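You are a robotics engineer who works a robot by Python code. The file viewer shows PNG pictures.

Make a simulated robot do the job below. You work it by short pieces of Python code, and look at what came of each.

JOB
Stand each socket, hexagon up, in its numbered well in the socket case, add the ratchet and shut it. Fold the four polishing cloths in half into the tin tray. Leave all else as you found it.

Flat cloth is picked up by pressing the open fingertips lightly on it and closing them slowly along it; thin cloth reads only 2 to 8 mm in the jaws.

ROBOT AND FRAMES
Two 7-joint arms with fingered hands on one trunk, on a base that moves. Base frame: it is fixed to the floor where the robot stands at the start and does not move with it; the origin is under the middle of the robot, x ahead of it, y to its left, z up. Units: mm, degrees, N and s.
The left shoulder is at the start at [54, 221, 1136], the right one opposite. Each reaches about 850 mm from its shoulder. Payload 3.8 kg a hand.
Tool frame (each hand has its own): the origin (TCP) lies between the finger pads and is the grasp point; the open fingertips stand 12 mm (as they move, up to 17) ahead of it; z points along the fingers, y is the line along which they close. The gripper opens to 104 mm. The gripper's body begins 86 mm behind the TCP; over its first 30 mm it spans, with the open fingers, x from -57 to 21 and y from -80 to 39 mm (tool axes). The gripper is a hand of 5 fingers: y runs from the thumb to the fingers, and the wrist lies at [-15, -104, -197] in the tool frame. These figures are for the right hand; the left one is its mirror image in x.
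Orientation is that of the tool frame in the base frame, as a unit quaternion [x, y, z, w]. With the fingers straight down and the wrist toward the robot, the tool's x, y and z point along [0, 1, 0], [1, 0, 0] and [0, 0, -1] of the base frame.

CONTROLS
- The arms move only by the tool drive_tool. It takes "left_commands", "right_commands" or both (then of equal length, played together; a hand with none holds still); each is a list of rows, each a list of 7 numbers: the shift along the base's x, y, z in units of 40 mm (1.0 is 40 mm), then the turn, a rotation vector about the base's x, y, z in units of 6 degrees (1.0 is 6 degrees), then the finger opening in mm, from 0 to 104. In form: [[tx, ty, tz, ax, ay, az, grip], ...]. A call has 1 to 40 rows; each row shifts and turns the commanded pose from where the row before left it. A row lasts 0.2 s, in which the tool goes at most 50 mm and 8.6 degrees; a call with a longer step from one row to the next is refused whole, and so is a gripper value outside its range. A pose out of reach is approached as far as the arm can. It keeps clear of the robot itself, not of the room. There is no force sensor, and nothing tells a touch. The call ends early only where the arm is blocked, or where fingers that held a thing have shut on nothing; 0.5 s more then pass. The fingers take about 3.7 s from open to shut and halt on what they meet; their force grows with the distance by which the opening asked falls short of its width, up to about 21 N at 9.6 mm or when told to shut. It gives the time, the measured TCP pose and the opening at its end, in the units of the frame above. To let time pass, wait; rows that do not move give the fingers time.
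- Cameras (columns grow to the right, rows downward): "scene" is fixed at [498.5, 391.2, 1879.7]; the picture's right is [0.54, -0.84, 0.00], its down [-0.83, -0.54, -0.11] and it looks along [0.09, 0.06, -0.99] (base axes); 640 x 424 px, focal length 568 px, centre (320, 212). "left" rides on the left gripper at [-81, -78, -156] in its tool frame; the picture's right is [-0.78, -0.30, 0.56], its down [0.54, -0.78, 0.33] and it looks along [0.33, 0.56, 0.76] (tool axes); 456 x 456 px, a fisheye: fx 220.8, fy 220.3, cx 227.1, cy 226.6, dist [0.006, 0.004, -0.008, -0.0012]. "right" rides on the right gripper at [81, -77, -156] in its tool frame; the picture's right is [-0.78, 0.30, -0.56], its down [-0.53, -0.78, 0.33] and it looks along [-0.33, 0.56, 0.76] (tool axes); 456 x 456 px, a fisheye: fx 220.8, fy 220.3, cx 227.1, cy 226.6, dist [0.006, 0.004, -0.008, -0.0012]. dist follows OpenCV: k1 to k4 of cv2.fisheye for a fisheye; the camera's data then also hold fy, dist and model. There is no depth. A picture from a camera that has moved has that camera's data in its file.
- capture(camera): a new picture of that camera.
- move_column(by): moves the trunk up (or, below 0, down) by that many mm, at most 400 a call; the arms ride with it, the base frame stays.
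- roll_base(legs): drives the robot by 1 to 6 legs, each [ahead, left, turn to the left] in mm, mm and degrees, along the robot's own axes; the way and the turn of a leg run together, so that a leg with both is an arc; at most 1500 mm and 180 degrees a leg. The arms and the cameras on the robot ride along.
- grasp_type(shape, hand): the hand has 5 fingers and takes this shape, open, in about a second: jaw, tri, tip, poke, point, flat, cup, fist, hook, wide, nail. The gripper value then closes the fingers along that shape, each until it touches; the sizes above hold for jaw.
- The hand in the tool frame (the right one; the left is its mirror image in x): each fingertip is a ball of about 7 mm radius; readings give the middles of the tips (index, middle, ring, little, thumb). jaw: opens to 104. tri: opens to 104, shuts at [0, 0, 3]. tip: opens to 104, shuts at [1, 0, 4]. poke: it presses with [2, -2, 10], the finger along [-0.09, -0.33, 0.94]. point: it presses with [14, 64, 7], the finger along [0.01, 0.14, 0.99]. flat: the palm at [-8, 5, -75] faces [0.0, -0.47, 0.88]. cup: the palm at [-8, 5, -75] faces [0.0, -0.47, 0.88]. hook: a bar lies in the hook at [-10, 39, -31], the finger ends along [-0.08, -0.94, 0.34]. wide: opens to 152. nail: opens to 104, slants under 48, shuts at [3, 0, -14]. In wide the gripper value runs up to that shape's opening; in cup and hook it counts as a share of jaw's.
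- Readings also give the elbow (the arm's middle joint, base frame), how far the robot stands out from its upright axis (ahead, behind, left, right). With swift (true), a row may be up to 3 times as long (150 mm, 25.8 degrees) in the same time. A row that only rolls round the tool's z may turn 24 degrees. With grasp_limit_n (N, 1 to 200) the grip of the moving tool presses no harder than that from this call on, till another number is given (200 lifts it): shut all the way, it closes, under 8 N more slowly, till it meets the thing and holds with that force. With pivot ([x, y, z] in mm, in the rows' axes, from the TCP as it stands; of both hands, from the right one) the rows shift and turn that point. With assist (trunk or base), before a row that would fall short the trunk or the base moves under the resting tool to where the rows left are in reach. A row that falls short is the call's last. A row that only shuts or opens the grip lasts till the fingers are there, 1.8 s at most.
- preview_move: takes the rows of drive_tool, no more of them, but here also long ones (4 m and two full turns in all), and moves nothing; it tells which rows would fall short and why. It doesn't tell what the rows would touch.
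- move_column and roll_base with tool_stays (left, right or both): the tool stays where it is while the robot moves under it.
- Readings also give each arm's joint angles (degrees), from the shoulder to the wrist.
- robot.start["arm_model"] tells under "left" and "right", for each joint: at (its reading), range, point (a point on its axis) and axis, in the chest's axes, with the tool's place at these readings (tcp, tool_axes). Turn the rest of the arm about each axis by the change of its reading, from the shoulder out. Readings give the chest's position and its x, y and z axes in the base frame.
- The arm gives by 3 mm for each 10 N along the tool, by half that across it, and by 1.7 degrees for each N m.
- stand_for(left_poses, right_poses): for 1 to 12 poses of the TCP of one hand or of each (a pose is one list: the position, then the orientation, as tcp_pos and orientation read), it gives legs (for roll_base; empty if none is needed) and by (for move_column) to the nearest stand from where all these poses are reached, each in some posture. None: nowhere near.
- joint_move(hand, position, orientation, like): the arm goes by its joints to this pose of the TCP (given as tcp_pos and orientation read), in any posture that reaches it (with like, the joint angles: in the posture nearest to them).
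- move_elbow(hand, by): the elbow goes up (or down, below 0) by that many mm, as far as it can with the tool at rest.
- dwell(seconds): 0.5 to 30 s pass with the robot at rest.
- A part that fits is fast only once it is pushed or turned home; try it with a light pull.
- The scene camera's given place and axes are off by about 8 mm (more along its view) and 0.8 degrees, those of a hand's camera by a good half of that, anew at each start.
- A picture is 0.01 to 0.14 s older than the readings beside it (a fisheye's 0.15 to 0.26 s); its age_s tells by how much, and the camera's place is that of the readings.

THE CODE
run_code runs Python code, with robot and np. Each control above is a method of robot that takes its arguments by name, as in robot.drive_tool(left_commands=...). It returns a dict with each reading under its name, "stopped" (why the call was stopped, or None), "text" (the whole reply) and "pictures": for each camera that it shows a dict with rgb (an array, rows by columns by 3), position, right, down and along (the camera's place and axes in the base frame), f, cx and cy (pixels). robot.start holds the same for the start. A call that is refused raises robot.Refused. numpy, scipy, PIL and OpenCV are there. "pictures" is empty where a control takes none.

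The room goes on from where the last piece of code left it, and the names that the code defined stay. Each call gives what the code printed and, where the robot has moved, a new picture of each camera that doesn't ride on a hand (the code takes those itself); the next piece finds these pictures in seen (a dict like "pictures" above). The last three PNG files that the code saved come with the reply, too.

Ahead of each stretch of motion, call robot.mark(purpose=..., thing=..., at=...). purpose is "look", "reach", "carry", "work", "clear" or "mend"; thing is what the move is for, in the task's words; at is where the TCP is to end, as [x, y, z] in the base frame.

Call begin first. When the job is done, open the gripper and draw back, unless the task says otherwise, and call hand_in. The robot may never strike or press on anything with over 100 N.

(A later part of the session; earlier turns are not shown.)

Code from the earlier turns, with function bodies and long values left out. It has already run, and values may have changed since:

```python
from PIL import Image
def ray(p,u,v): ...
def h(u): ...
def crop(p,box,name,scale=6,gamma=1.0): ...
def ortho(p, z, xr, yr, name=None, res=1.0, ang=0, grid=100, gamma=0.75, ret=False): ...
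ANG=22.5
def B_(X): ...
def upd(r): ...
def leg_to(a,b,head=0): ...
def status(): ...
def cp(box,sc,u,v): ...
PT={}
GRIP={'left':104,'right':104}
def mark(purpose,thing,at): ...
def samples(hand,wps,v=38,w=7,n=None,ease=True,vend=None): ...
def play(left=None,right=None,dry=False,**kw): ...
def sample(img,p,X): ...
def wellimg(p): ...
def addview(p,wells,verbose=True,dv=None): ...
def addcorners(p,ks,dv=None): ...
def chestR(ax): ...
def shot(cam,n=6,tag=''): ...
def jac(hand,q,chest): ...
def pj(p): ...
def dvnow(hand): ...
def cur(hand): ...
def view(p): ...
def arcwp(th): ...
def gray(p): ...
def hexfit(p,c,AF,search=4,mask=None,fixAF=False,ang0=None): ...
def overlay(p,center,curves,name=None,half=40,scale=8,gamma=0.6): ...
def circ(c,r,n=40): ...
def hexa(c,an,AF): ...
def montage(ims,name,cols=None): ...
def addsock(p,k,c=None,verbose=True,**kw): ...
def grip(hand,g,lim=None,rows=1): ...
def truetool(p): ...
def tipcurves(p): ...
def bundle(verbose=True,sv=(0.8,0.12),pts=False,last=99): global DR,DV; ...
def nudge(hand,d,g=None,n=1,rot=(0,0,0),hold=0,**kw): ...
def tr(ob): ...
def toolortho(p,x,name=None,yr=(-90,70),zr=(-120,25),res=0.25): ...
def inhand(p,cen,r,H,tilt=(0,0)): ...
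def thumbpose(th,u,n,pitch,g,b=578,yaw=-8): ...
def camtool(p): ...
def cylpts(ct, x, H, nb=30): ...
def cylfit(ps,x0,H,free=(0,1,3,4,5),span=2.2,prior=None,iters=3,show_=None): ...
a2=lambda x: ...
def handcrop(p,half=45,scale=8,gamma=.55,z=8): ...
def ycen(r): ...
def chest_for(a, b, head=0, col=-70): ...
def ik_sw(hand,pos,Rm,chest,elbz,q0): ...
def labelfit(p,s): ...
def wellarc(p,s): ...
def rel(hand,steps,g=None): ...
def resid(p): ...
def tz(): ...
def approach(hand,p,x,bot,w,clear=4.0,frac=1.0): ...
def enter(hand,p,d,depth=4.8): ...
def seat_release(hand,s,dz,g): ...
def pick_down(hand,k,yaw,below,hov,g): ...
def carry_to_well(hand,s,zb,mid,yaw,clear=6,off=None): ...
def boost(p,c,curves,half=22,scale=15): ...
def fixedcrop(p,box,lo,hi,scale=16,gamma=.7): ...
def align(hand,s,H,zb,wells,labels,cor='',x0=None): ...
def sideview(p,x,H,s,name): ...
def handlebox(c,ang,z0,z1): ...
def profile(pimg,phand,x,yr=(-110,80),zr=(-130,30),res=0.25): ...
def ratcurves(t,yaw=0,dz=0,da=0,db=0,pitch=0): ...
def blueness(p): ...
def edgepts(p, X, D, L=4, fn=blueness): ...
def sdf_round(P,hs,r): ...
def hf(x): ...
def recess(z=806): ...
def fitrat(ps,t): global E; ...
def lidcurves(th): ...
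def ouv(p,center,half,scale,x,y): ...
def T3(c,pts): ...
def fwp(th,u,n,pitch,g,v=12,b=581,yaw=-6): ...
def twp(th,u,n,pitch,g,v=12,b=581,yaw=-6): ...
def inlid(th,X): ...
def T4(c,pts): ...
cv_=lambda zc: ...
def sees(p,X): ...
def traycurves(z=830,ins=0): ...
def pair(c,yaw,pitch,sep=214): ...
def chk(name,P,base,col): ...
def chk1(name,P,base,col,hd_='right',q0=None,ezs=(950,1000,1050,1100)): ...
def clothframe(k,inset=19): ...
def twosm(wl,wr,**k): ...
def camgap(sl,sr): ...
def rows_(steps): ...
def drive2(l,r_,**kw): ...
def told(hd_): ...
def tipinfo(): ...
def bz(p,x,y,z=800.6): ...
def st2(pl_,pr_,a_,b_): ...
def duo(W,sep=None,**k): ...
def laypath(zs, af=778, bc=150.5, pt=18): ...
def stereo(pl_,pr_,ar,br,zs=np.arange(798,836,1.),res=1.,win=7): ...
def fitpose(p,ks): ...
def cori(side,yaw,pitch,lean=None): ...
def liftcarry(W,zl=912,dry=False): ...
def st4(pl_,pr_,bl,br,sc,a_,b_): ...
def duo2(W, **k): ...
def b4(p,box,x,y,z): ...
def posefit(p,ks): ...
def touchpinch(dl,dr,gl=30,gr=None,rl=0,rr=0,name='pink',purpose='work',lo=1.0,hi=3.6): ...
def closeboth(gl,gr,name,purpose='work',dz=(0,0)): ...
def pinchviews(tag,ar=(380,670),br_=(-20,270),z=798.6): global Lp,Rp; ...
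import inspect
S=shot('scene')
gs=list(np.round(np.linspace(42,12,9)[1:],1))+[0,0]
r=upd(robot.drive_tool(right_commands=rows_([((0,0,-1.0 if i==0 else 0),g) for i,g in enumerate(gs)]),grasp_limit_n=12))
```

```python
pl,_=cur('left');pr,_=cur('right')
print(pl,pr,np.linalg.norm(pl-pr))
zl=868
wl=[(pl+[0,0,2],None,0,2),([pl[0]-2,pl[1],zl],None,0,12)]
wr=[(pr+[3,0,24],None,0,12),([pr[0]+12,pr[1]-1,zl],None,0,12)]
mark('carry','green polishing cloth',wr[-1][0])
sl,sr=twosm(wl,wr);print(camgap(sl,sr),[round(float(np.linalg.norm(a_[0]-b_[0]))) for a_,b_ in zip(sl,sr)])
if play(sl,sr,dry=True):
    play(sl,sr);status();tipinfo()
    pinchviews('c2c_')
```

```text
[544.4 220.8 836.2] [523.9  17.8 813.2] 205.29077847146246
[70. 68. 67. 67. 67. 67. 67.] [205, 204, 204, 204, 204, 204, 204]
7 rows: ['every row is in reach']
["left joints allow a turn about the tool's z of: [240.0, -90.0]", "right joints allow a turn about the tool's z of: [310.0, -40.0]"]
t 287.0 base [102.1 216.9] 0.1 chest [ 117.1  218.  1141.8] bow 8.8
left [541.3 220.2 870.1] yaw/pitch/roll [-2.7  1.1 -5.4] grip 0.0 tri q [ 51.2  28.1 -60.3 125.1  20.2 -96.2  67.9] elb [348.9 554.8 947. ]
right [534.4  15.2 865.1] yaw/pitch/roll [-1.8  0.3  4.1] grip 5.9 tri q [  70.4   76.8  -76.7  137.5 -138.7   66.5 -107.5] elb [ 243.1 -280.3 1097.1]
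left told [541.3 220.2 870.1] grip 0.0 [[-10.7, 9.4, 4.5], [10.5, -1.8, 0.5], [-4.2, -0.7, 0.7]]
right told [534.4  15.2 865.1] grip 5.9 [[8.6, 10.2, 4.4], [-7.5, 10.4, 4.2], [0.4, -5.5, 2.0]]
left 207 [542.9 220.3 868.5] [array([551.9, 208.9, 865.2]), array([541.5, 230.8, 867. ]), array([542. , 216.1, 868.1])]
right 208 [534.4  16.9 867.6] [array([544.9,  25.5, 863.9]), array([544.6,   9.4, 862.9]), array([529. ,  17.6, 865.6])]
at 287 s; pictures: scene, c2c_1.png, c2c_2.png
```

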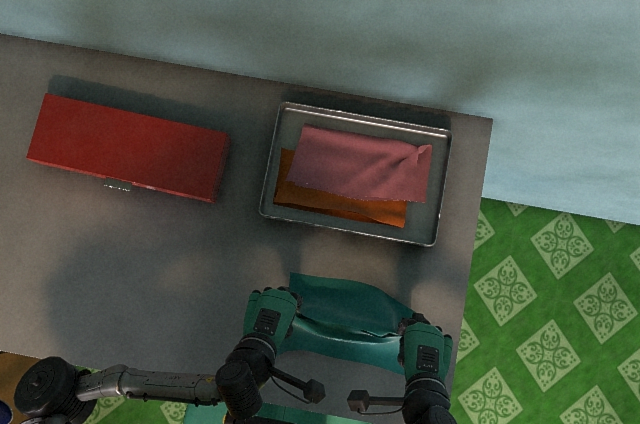

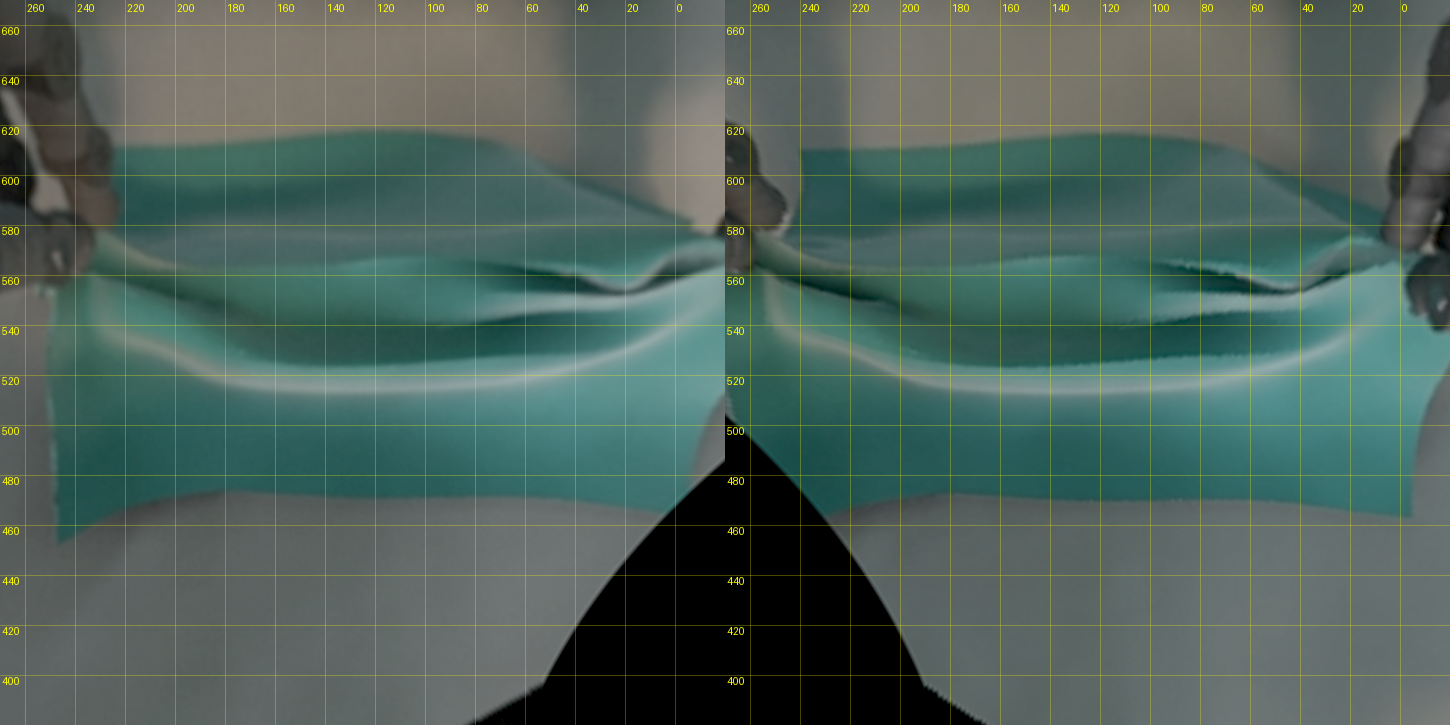

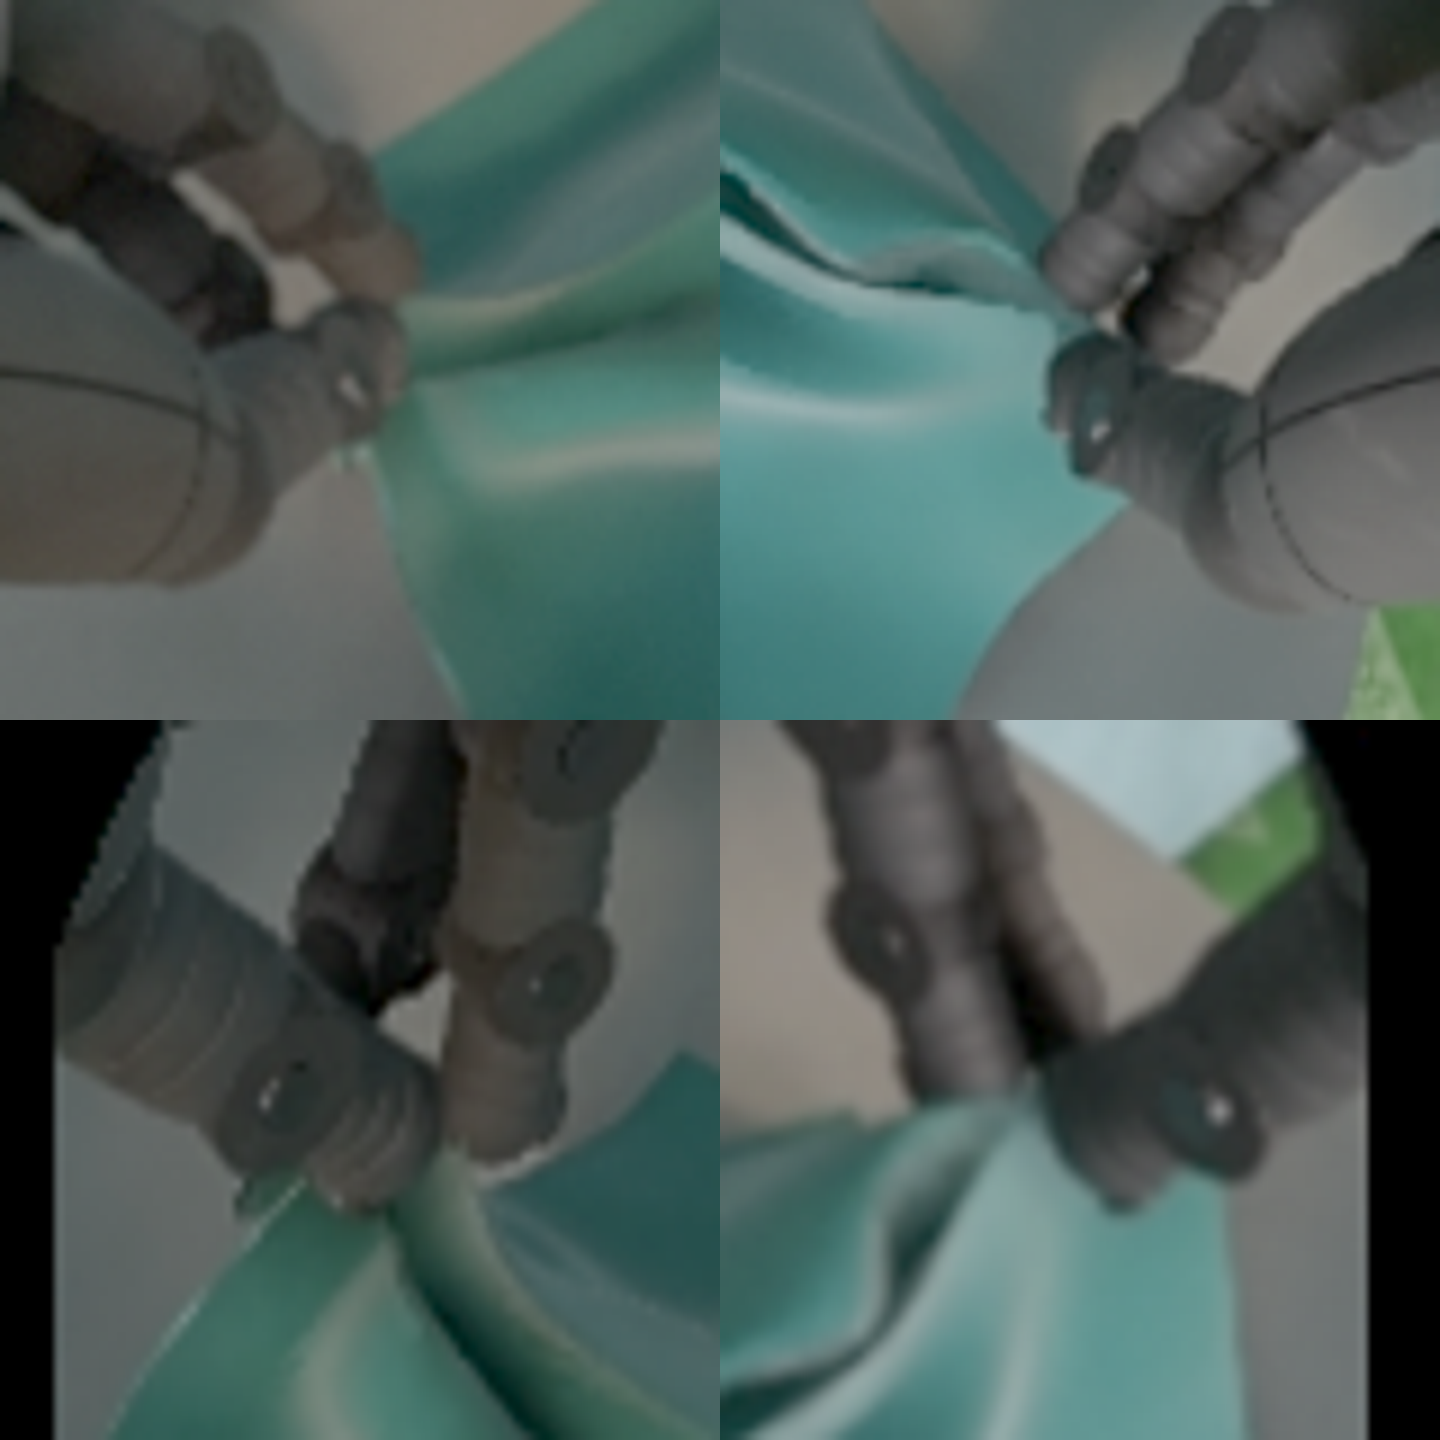

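```python
pl,_=cur('left');pr,_=cur('right');print(pl,pr,np.linalg.norm(pl-pr))
SEP=204.0
W=[([546,121,912],-1.5,2,0,16),([590,131,955],0,6,0,20),([660,143,966],0,10,0,22)]
sl,sr=duo(W);print(camgap(sl,sr),[round(float(np.linalg.norm(a_[0]-b_[0]))) for a_,b_ in zip(sl,sr)])
mark('carry','green polishing cloth',sl[-1][0])
if play(sl,sr,dry=True):
    play(sl,sr);status();tipinfo()
    Lp=shot('left');Rp=shot('right')
    def big(p,g=.6,s=2):
        im=(255*(p['rgb']/255.)**g).astype(np.uint8);return Image.fromarray(im).resize((456*s,456*s),Image.BICUBIC)
    montage([big(Lp),big(Rp)],'c2d_1.png')
```

```text
[542.9 220.3 868.5] [534.4  16.9 867.6] 203.5761092578584
[66. 66. 65. 64. 65. 65. 65. 65. 65. 64. 64.] [204, 204, 204, 204, 204, 204, 204, 204, 204, 204, 204]
11 rows: ['every row is in reach']
["left joints allow a turn about the tool's z of: [210.0, -120.0]", "right joints allow a turn about the tool's z of: [310.0, -30.0]"]
t 290.0 base [102.1 216.9] 0.1 chest [ 117.   217.9 1141.9] bow 8.8
left [658.7 246.  967.6] yaw/pitch/roll [-1.3  9.8 -4.4] grip 0.0 tri q [ 64.   24.8 -51.7 111.1  24.1 -92.6  57.5] elb [391.9 541.2 993.9]
right [661.   38.9 963.2] yaw/pitch/roll [ 0.8 10.   4. ] grip 5.9 tri q [  82.1   61.   -71.1  118.9 -133.2   68.9 -117.8] elb [ 318.6 -244.5 1097.9]
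left told [658.7 246.  967.6] grip 0.0 [[-10.7, 9.4, 4.5], [10.5, -1.8, 0.5], [-4.2, -0.7, 0.7]]
right told [661.   38.9 963.2] grip 5.9 [[8.6, 10.2, 4.4], [-7.5, 10.4, 4.2], [0.0, -4.7, 2.2]]
at 291 s; pictures: scene, c2d_1.png
```

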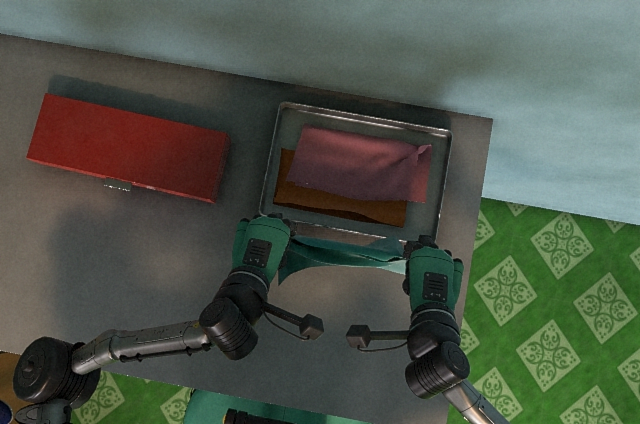

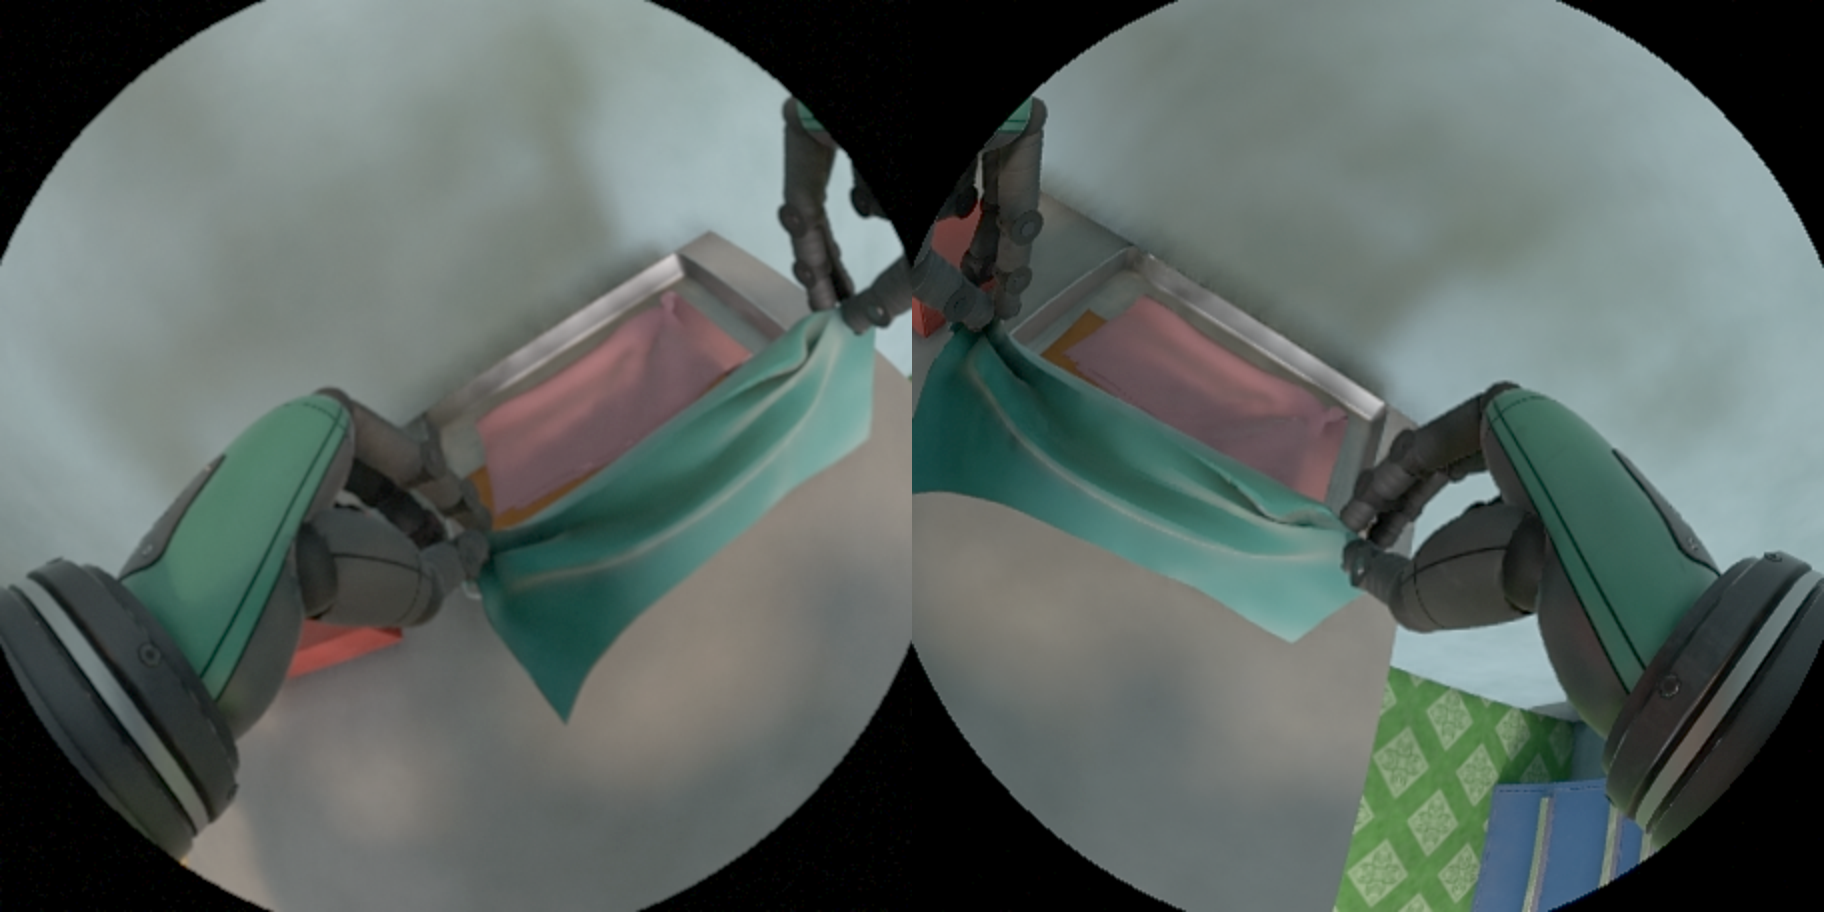

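```python
S=shot('scene');Lp=shot('left');Rp=shot('right')
crop(S,(240,200,440,310),'c2e_1.png',7)
print(st2(Lp,Rp,(868,436),(382,642)))
montage([big(Lp),big(Rp)],'c2e_2.png')
```

```text
(array([643.6,  19.2, 859.3]), [0.5, 0.5])
at 291 s; pictures: c2e_1.png, c2e_2.png
```

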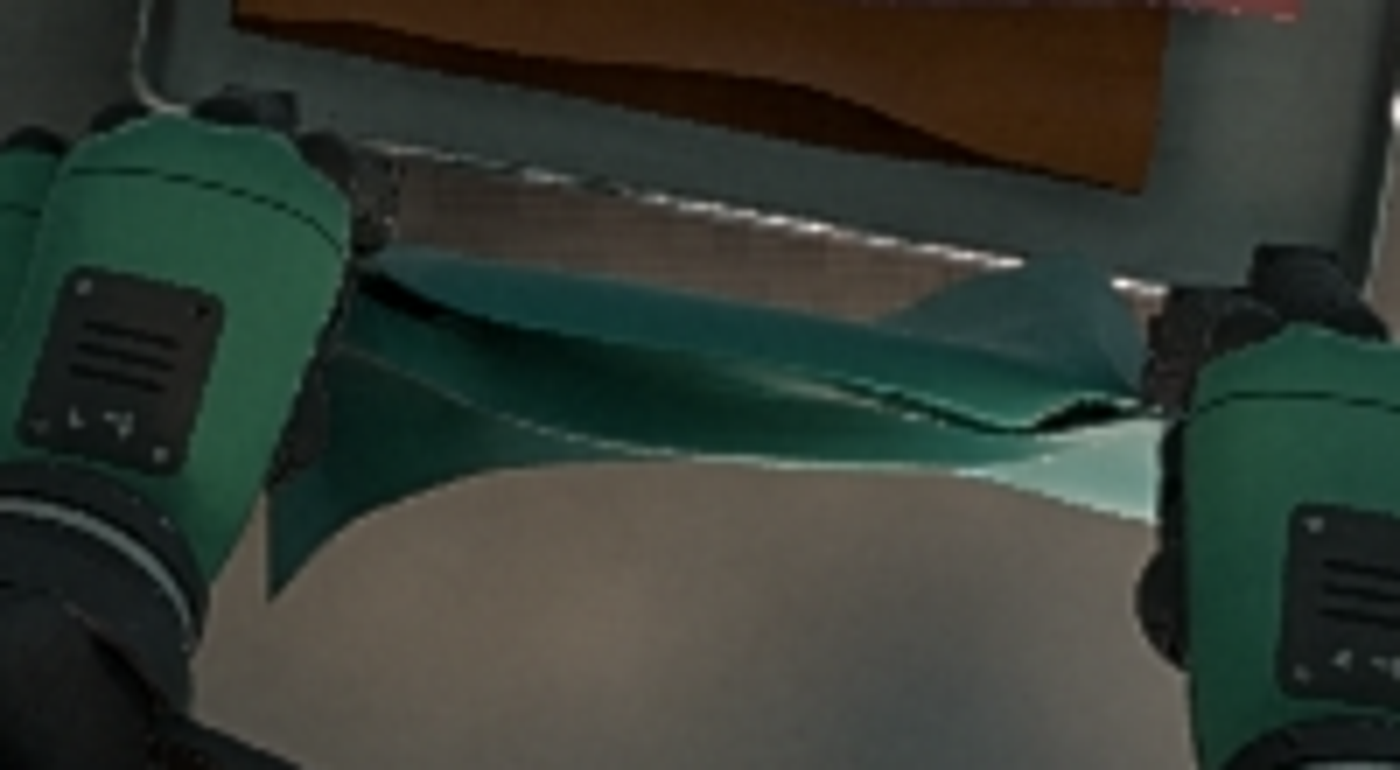

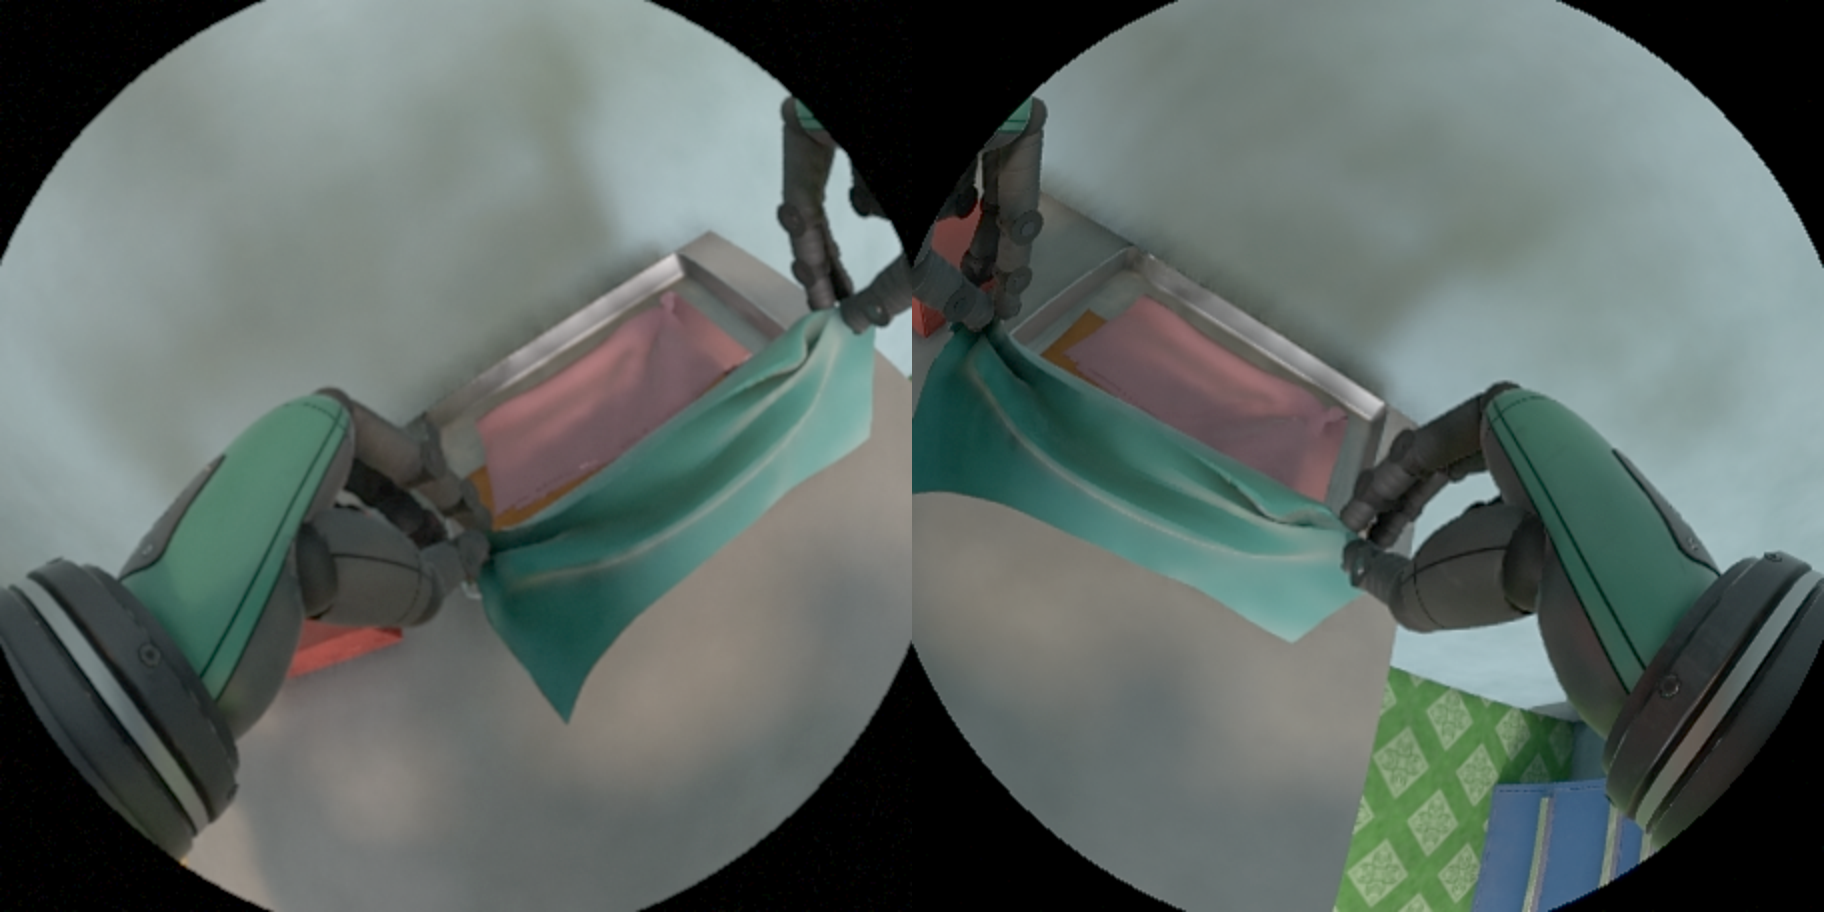

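```python
X=tr([(view(Lp),h(567),h(725)),(view(S),*cp((240,200,440,310),7,270,604))]);print(X, np.linalg.norm(X[0]-np.array([660,255,963])))
# where the far-right corner may be: ray of scene
for z in (870,880,890,900):
    print(z,PT(view(S),*cp((240,200,440,310),7,1070,248),z) if 'PT' in globals() else None)
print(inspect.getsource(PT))
```

```text
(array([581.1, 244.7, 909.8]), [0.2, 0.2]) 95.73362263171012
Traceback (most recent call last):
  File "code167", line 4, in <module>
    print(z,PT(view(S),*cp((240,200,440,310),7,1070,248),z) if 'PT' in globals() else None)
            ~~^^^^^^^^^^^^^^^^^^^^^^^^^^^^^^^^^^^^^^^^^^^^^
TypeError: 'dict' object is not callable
at 291 s; pictures: none, as the robot has not moved
```

```python
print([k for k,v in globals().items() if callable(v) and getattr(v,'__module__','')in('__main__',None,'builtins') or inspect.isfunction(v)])
def onz(v,u,vv,z):
    d=ray(v,u,vv);o=np.array(v['position'],float);return B_(o+d*(z-o[2])/d[2])
try:
    for z in (870,880,890,900,910):
        X=onz(view(S),*cp((240,200,440,310),7,1070,248),z);print(z,X,np.linalg.norm(X-[663,25,963]))
    for nm,px,z in(('pinchR',(1150,405),963),('pinchL',(360,270),963),('far peak mid',(750,340),955),('far sil mid',(750,295),900),('near peak mid',(750,458),935)):
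        print(nm,onz(view(S),*cp((240,200,440,310),7,*px),z))
except Exception as e: print(e)
```

```text
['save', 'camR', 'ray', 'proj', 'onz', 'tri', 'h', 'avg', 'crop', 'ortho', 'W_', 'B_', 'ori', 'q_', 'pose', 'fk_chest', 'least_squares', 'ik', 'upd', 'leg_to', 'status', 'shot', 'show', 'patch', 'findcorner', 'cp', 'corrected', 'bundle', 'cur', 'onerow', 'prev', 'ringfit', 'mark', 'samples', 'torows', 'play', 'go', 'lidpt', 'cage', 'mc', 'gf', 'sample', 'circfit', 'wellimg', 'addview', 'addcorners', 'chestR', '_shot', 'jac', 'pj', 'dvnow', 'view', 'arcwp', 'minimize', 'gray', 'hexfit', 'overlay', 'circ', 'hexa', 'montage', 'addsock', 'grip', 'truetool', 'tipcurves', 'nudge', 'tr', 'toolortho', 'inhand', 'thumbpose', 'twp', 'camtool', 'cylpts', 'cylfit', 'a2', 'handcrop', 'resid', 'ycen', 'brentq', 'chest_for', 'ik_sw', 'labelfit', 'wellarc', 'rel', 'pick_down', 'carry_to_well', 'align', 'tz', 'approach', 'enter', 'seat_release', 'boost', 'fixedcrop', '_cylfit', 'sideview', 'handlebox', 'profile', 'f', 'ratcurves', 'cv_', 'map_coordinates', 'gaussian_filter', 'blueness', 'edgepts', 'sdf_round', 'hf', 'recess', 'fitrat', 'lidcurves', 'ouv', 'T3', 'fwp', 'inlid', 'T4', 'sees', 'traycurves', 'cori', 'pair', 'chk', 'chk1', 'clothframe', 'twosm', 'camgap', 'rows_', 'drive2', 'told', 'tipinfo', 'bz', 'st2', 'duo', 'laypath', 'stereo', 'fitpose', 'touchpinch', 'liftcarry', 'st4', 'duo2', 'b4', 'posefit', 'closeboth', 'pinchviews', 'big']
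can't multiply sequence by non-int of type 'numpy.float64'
at 291 s; pictures: none, as the robot has not moved
```

```python
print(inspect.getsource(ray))
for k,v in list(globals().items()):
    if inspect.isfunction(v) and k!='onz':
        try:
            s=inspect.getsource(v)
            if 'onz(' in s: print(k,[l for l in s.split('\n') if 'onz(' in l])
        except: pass
def onz(p,u,v,z):
    o,d=ray(p,u,v);return o+d*(z-o[2])/d[2]
def onzb(p,u,v,z): return B_(onz(p,u,v,z))
for z in (870,880,890,900,910):
    X=onzb(view(S),*cp((240,200,440,310),7,1070,248),z);print(z,X,np.linalg.norm(X-[663,25,963]))
for nm,px,z in(('pinchR',(1150,405),963),('pinchL',(360,270),963),('far peak mid',(750,340),955),('far sil mid',(750,295),900),('near peak mid',(750,458),935)):
    print(nm,onzb(view(S),*cp((240,200,440,310),7,*px),z))
```

```text
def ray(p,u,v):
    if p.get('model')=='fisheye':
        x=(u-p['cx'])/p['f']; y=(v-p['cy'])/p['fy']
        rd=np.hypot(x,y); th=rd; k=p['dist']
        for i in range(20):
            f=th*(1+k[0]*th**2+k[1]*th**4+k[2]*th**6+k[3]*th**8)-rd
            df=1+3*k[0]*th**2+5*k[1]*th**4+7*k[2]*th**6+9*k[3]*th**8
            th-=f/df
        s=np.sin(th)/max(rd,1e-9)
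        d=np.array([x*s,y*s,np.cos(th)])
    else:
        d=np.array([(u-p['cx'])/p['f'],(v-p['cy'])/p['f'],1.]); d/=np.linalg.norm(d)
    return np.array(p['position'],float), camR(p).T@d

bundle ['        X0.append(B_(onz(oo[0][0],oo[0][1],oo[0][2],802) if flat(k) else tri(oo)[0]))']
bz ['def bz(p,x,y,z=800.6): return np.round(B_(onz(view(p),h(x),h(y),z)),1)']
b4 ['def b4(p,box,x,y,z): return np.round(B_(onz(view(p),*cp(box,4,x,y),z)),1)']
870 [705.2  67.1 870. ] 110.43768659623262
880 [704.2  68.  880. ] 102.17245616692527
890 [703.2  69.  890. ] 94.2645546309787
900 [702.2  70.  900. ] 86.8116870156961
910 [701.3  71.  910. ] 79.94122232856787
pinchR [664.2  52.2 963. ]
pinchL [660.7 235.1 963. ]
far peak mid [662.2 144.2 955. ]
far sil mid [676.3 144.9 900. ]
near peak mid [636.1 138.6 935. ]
at 291 s; pictures: none, as the robot has not moved
```

```python
for pt in (10,5,0,-5):
    chk('pt%d'%pt,pair([850,151,835],0,pt,SEP),(102,217,0),0)
for pe in (0,5):
    W=[([640,145,928],0,6,0,18),([648,149,897],0,3,0,18),([700,151,890],0,2,0,20),([760,151,884],0,pe,0,18),([800,151,862],0,pe,0,14),([835,151,841],0,pe,0,12),([848,151,836],0,pe,0,8)]
    sl,sr=duo(W);print(camgap(sl,sr).min());play(sl,sr,dry=True)
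# pile heights
print(st2(Lp,Rp,(476,424),(1143-912,296)),st2(Lp,Rp,(668,293),(1347-912,413)))
```

```text
pt10  l: err 0.0 margin 32(q2) q [82, 9, -81, 47, 41, -46, 53] elb [436, 456, 1056]; r: err 0.0 margin 40(q3) q [94, 27, -107, 57, -118, 33, -126] elb [427, -111, 1106];
pt5  l: err 0.0 margin 27(q2) q [81, 4, -72, 38, 43, -49, 42] elb [437, 431, 1056]; r: err 0.0 margin 34(q7) q [94, 24, -105, 50, -106, 36, -138] elb [432, -96, 1106];
pt0  l: err 0.0 margin 17(q3) q [97, -5, -130, 23, 110, -39, 34] elb [442, 387, 1106]; r: err 0.0 margin 24(q7) q [94, 19, -105, 42, -95, 41, -148] elb [439, -73, 1106];
pt-5  l: err 10.4 margin 11(q4) q [84, -10, -38, 13, 27, -53, 22] elb [436, 368, 1087]; r: err 0.0 margin 11(q7) q [95, 11, -112, 27, -77, 45, -161] elb [445, -35, 1106];
64.0
21 rows: ['every row is in reach']
64.0
21 rows: ['every row is in reach']
(array([888.8, 269. , 808.7]), [0.4, 0.4]) (array([912.9,  20.6, 800.9]), [0.0, 0.0])
at 291 s; pictures: scene
```

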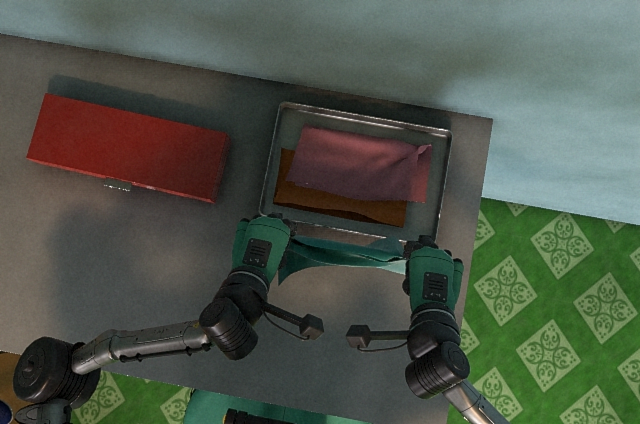

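```python
W=[([642,145,930],0,7,0,18),([650,149,898],0,4,0,18),([700,151,890],0,4,0,20),([757,151,885],0,5,0,18)]
sl,sr=duo(W);print(camgap(sl,sr).min())
mark('carry','green polishing cloth',sl[-1][0])
if play(sl,sr,dry=True):
    play(sl,sr);status();tipinfo()
    Lp=shot('left');Rp=shot('right');S=shot('scene')
    montage([big(Lp),big(Rp)],'c2f_1.png');crop(S,(240,110,470,290),'c2f_2.png',6,gamma=.7)
```

```text
64.0
12 rows: ['every row is in reach']
["left joints allow a turn about the tool's z of: [100.0, -80.0]", "right joints allow a turn about the tool's z of: [100.0, -30.0]"]
t 293.5 base [102.1 216.9] 0.1 chest [ 117.3  218.1 1141.3] bow 8.9
left [754.4 251.9 886.9] yaw/pitch/roll [-0.8  4.9 -5. ] grip 0.0 tri q [ 65.4  17.9 -53.1  82.5  25.9 -75.   48.8] elb [403.7 507.2 993.1]
right [757.4  48.2 881.6] yaw/pitch/roll [0.4 4.6 4.3] grip 5.7 tri q [  79.7   43.8  -74.7   88.7 -132.2   59.5 -128.1] elb [ 377.2 -184.4 1067. ]
left told [754.4 251.9 886.9] grip 0.0 [[-10.7, 9.4, 4.5], [10.5, -1.8, 0.5], [-4.2, -0.7, 0.7]]
right told [757.4  48.2 881.6] grip 5.7 [[8.6, 10.2, 4.4], [-7.5, 10.4, 4.2], [0.0, -4.7, 2.2]]
at 294 s; pictures: scene, c2f_1.png, c2f_2.png
```

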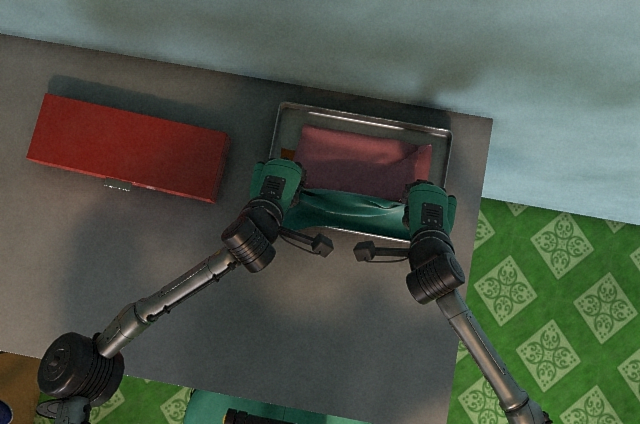

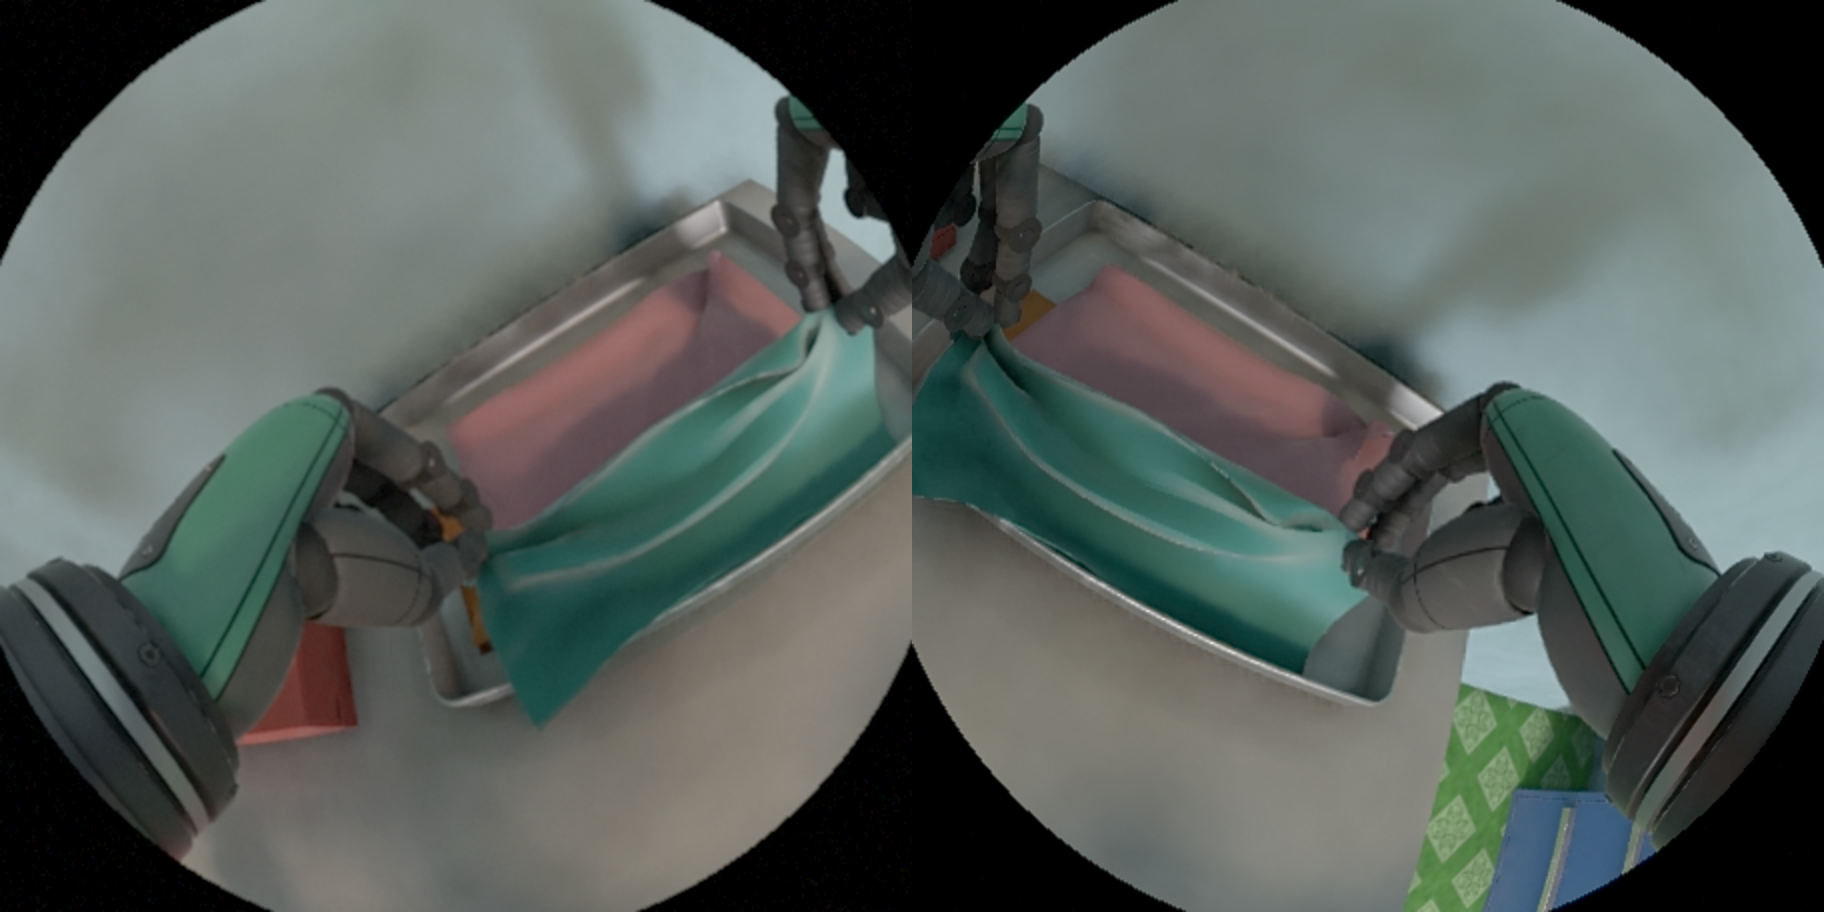

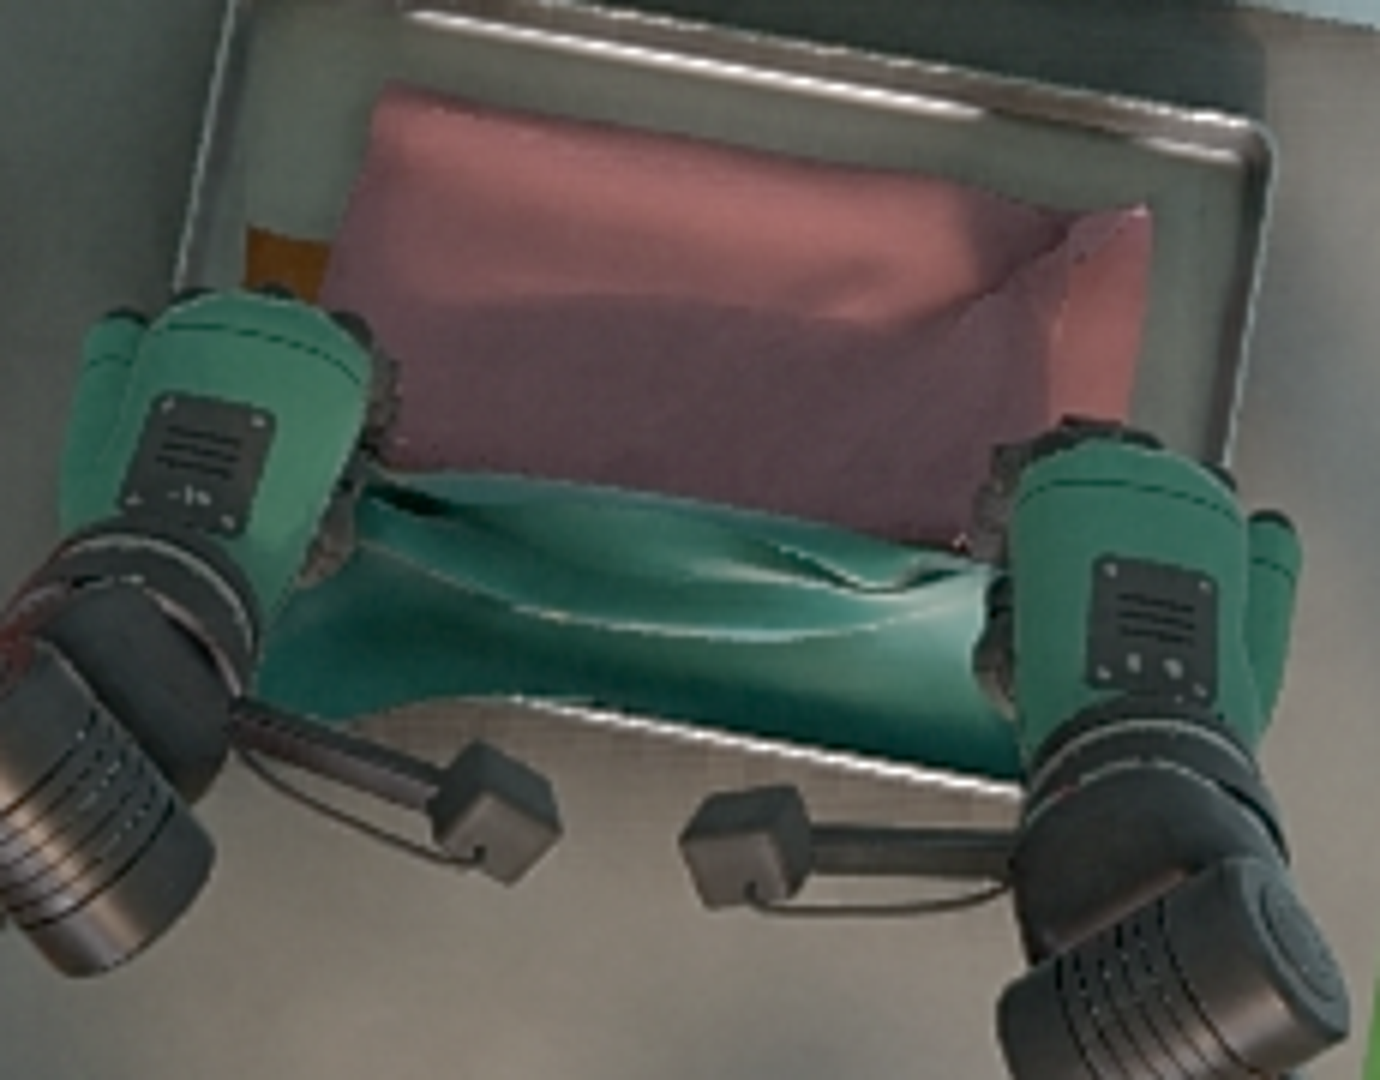

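```python
W=[([787,151,880],0,5,0,16),([817,151,859],0,6,0,14),([841,151,841],0,6,0,12),([853,151,834],0,6,0,8)]
sl,sr=duo(W);print(camgap(sl,sr).min())
mark('work','green polishing cloth',sl[-1][0])
if play(sl,sr,dry=True):
    play(sl,sr);status();tipinfo();print(cur('left')[0],cur('right')[0])
    Lp=shot('left');Rp=shot('right');S=shot('scene')
    montage([big(Lp),big(Rp)],'c2g_1.png');crop(S,(240,90,470,270),'c2g_2.png',6,gamma=.7)
    montage([handcrop(Lp,half=60,scale=6),handcrop(Rp,half=60,scale=6),overlay(view(Rp),cur('left')[0],[],half=40,scale=9),overlay(view(Lp),cur('right')[0],[],half=40,scale=9)],'c2g_3.png',cols=2)
```

```text
64.0
11 rows: ['every row is in reach']
["left joints allow a turn about the tool's z of: [30.0, -30.0]", "right joints allow a turn about the tool's z of: [50.0, -10.0]"]
t 296.6 base [102.1 216.9] 0.1 chest [ 117.1  218.1 1142.3] bow 8.8
left [852.3 252.3 836.3] yaw/pitch/roll [-0.5  6.2 -4.5] grip 0.0 tri q [ 74.5   1.8 -53.8  39.7  27.4 -52.3  37.6] elb [ 430.5  424.6 1031.9]
right [852.7  47.2 830.2] yaw/pitch/roll [0.3 6.1 3.9] grip 5.9 tri q [  80.2   24.4  -75.7   51.4 -127.8   45.1 -143.4] elb [ 422.   -96.8 1055. ]
left told [852.3 252.3 836.3] grip 0.0 [[-10.7, 9.4, 4.5], [10.5, -1.8, 0.5], [-4.2, -0.7, 0.7]]
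right told [852.7  47.2 830.2] grip 5.9 [[8.6, 10.2, 4.4], [-7.5, 10.4, 4.2], [0.0, -4.7, 2.2]]
[852.  253.6 833.4] [854.3  49.1 835.3]
at 297 s; pictures: scene, c2g_1.png, c2g_2.png, c2g_3.png
```

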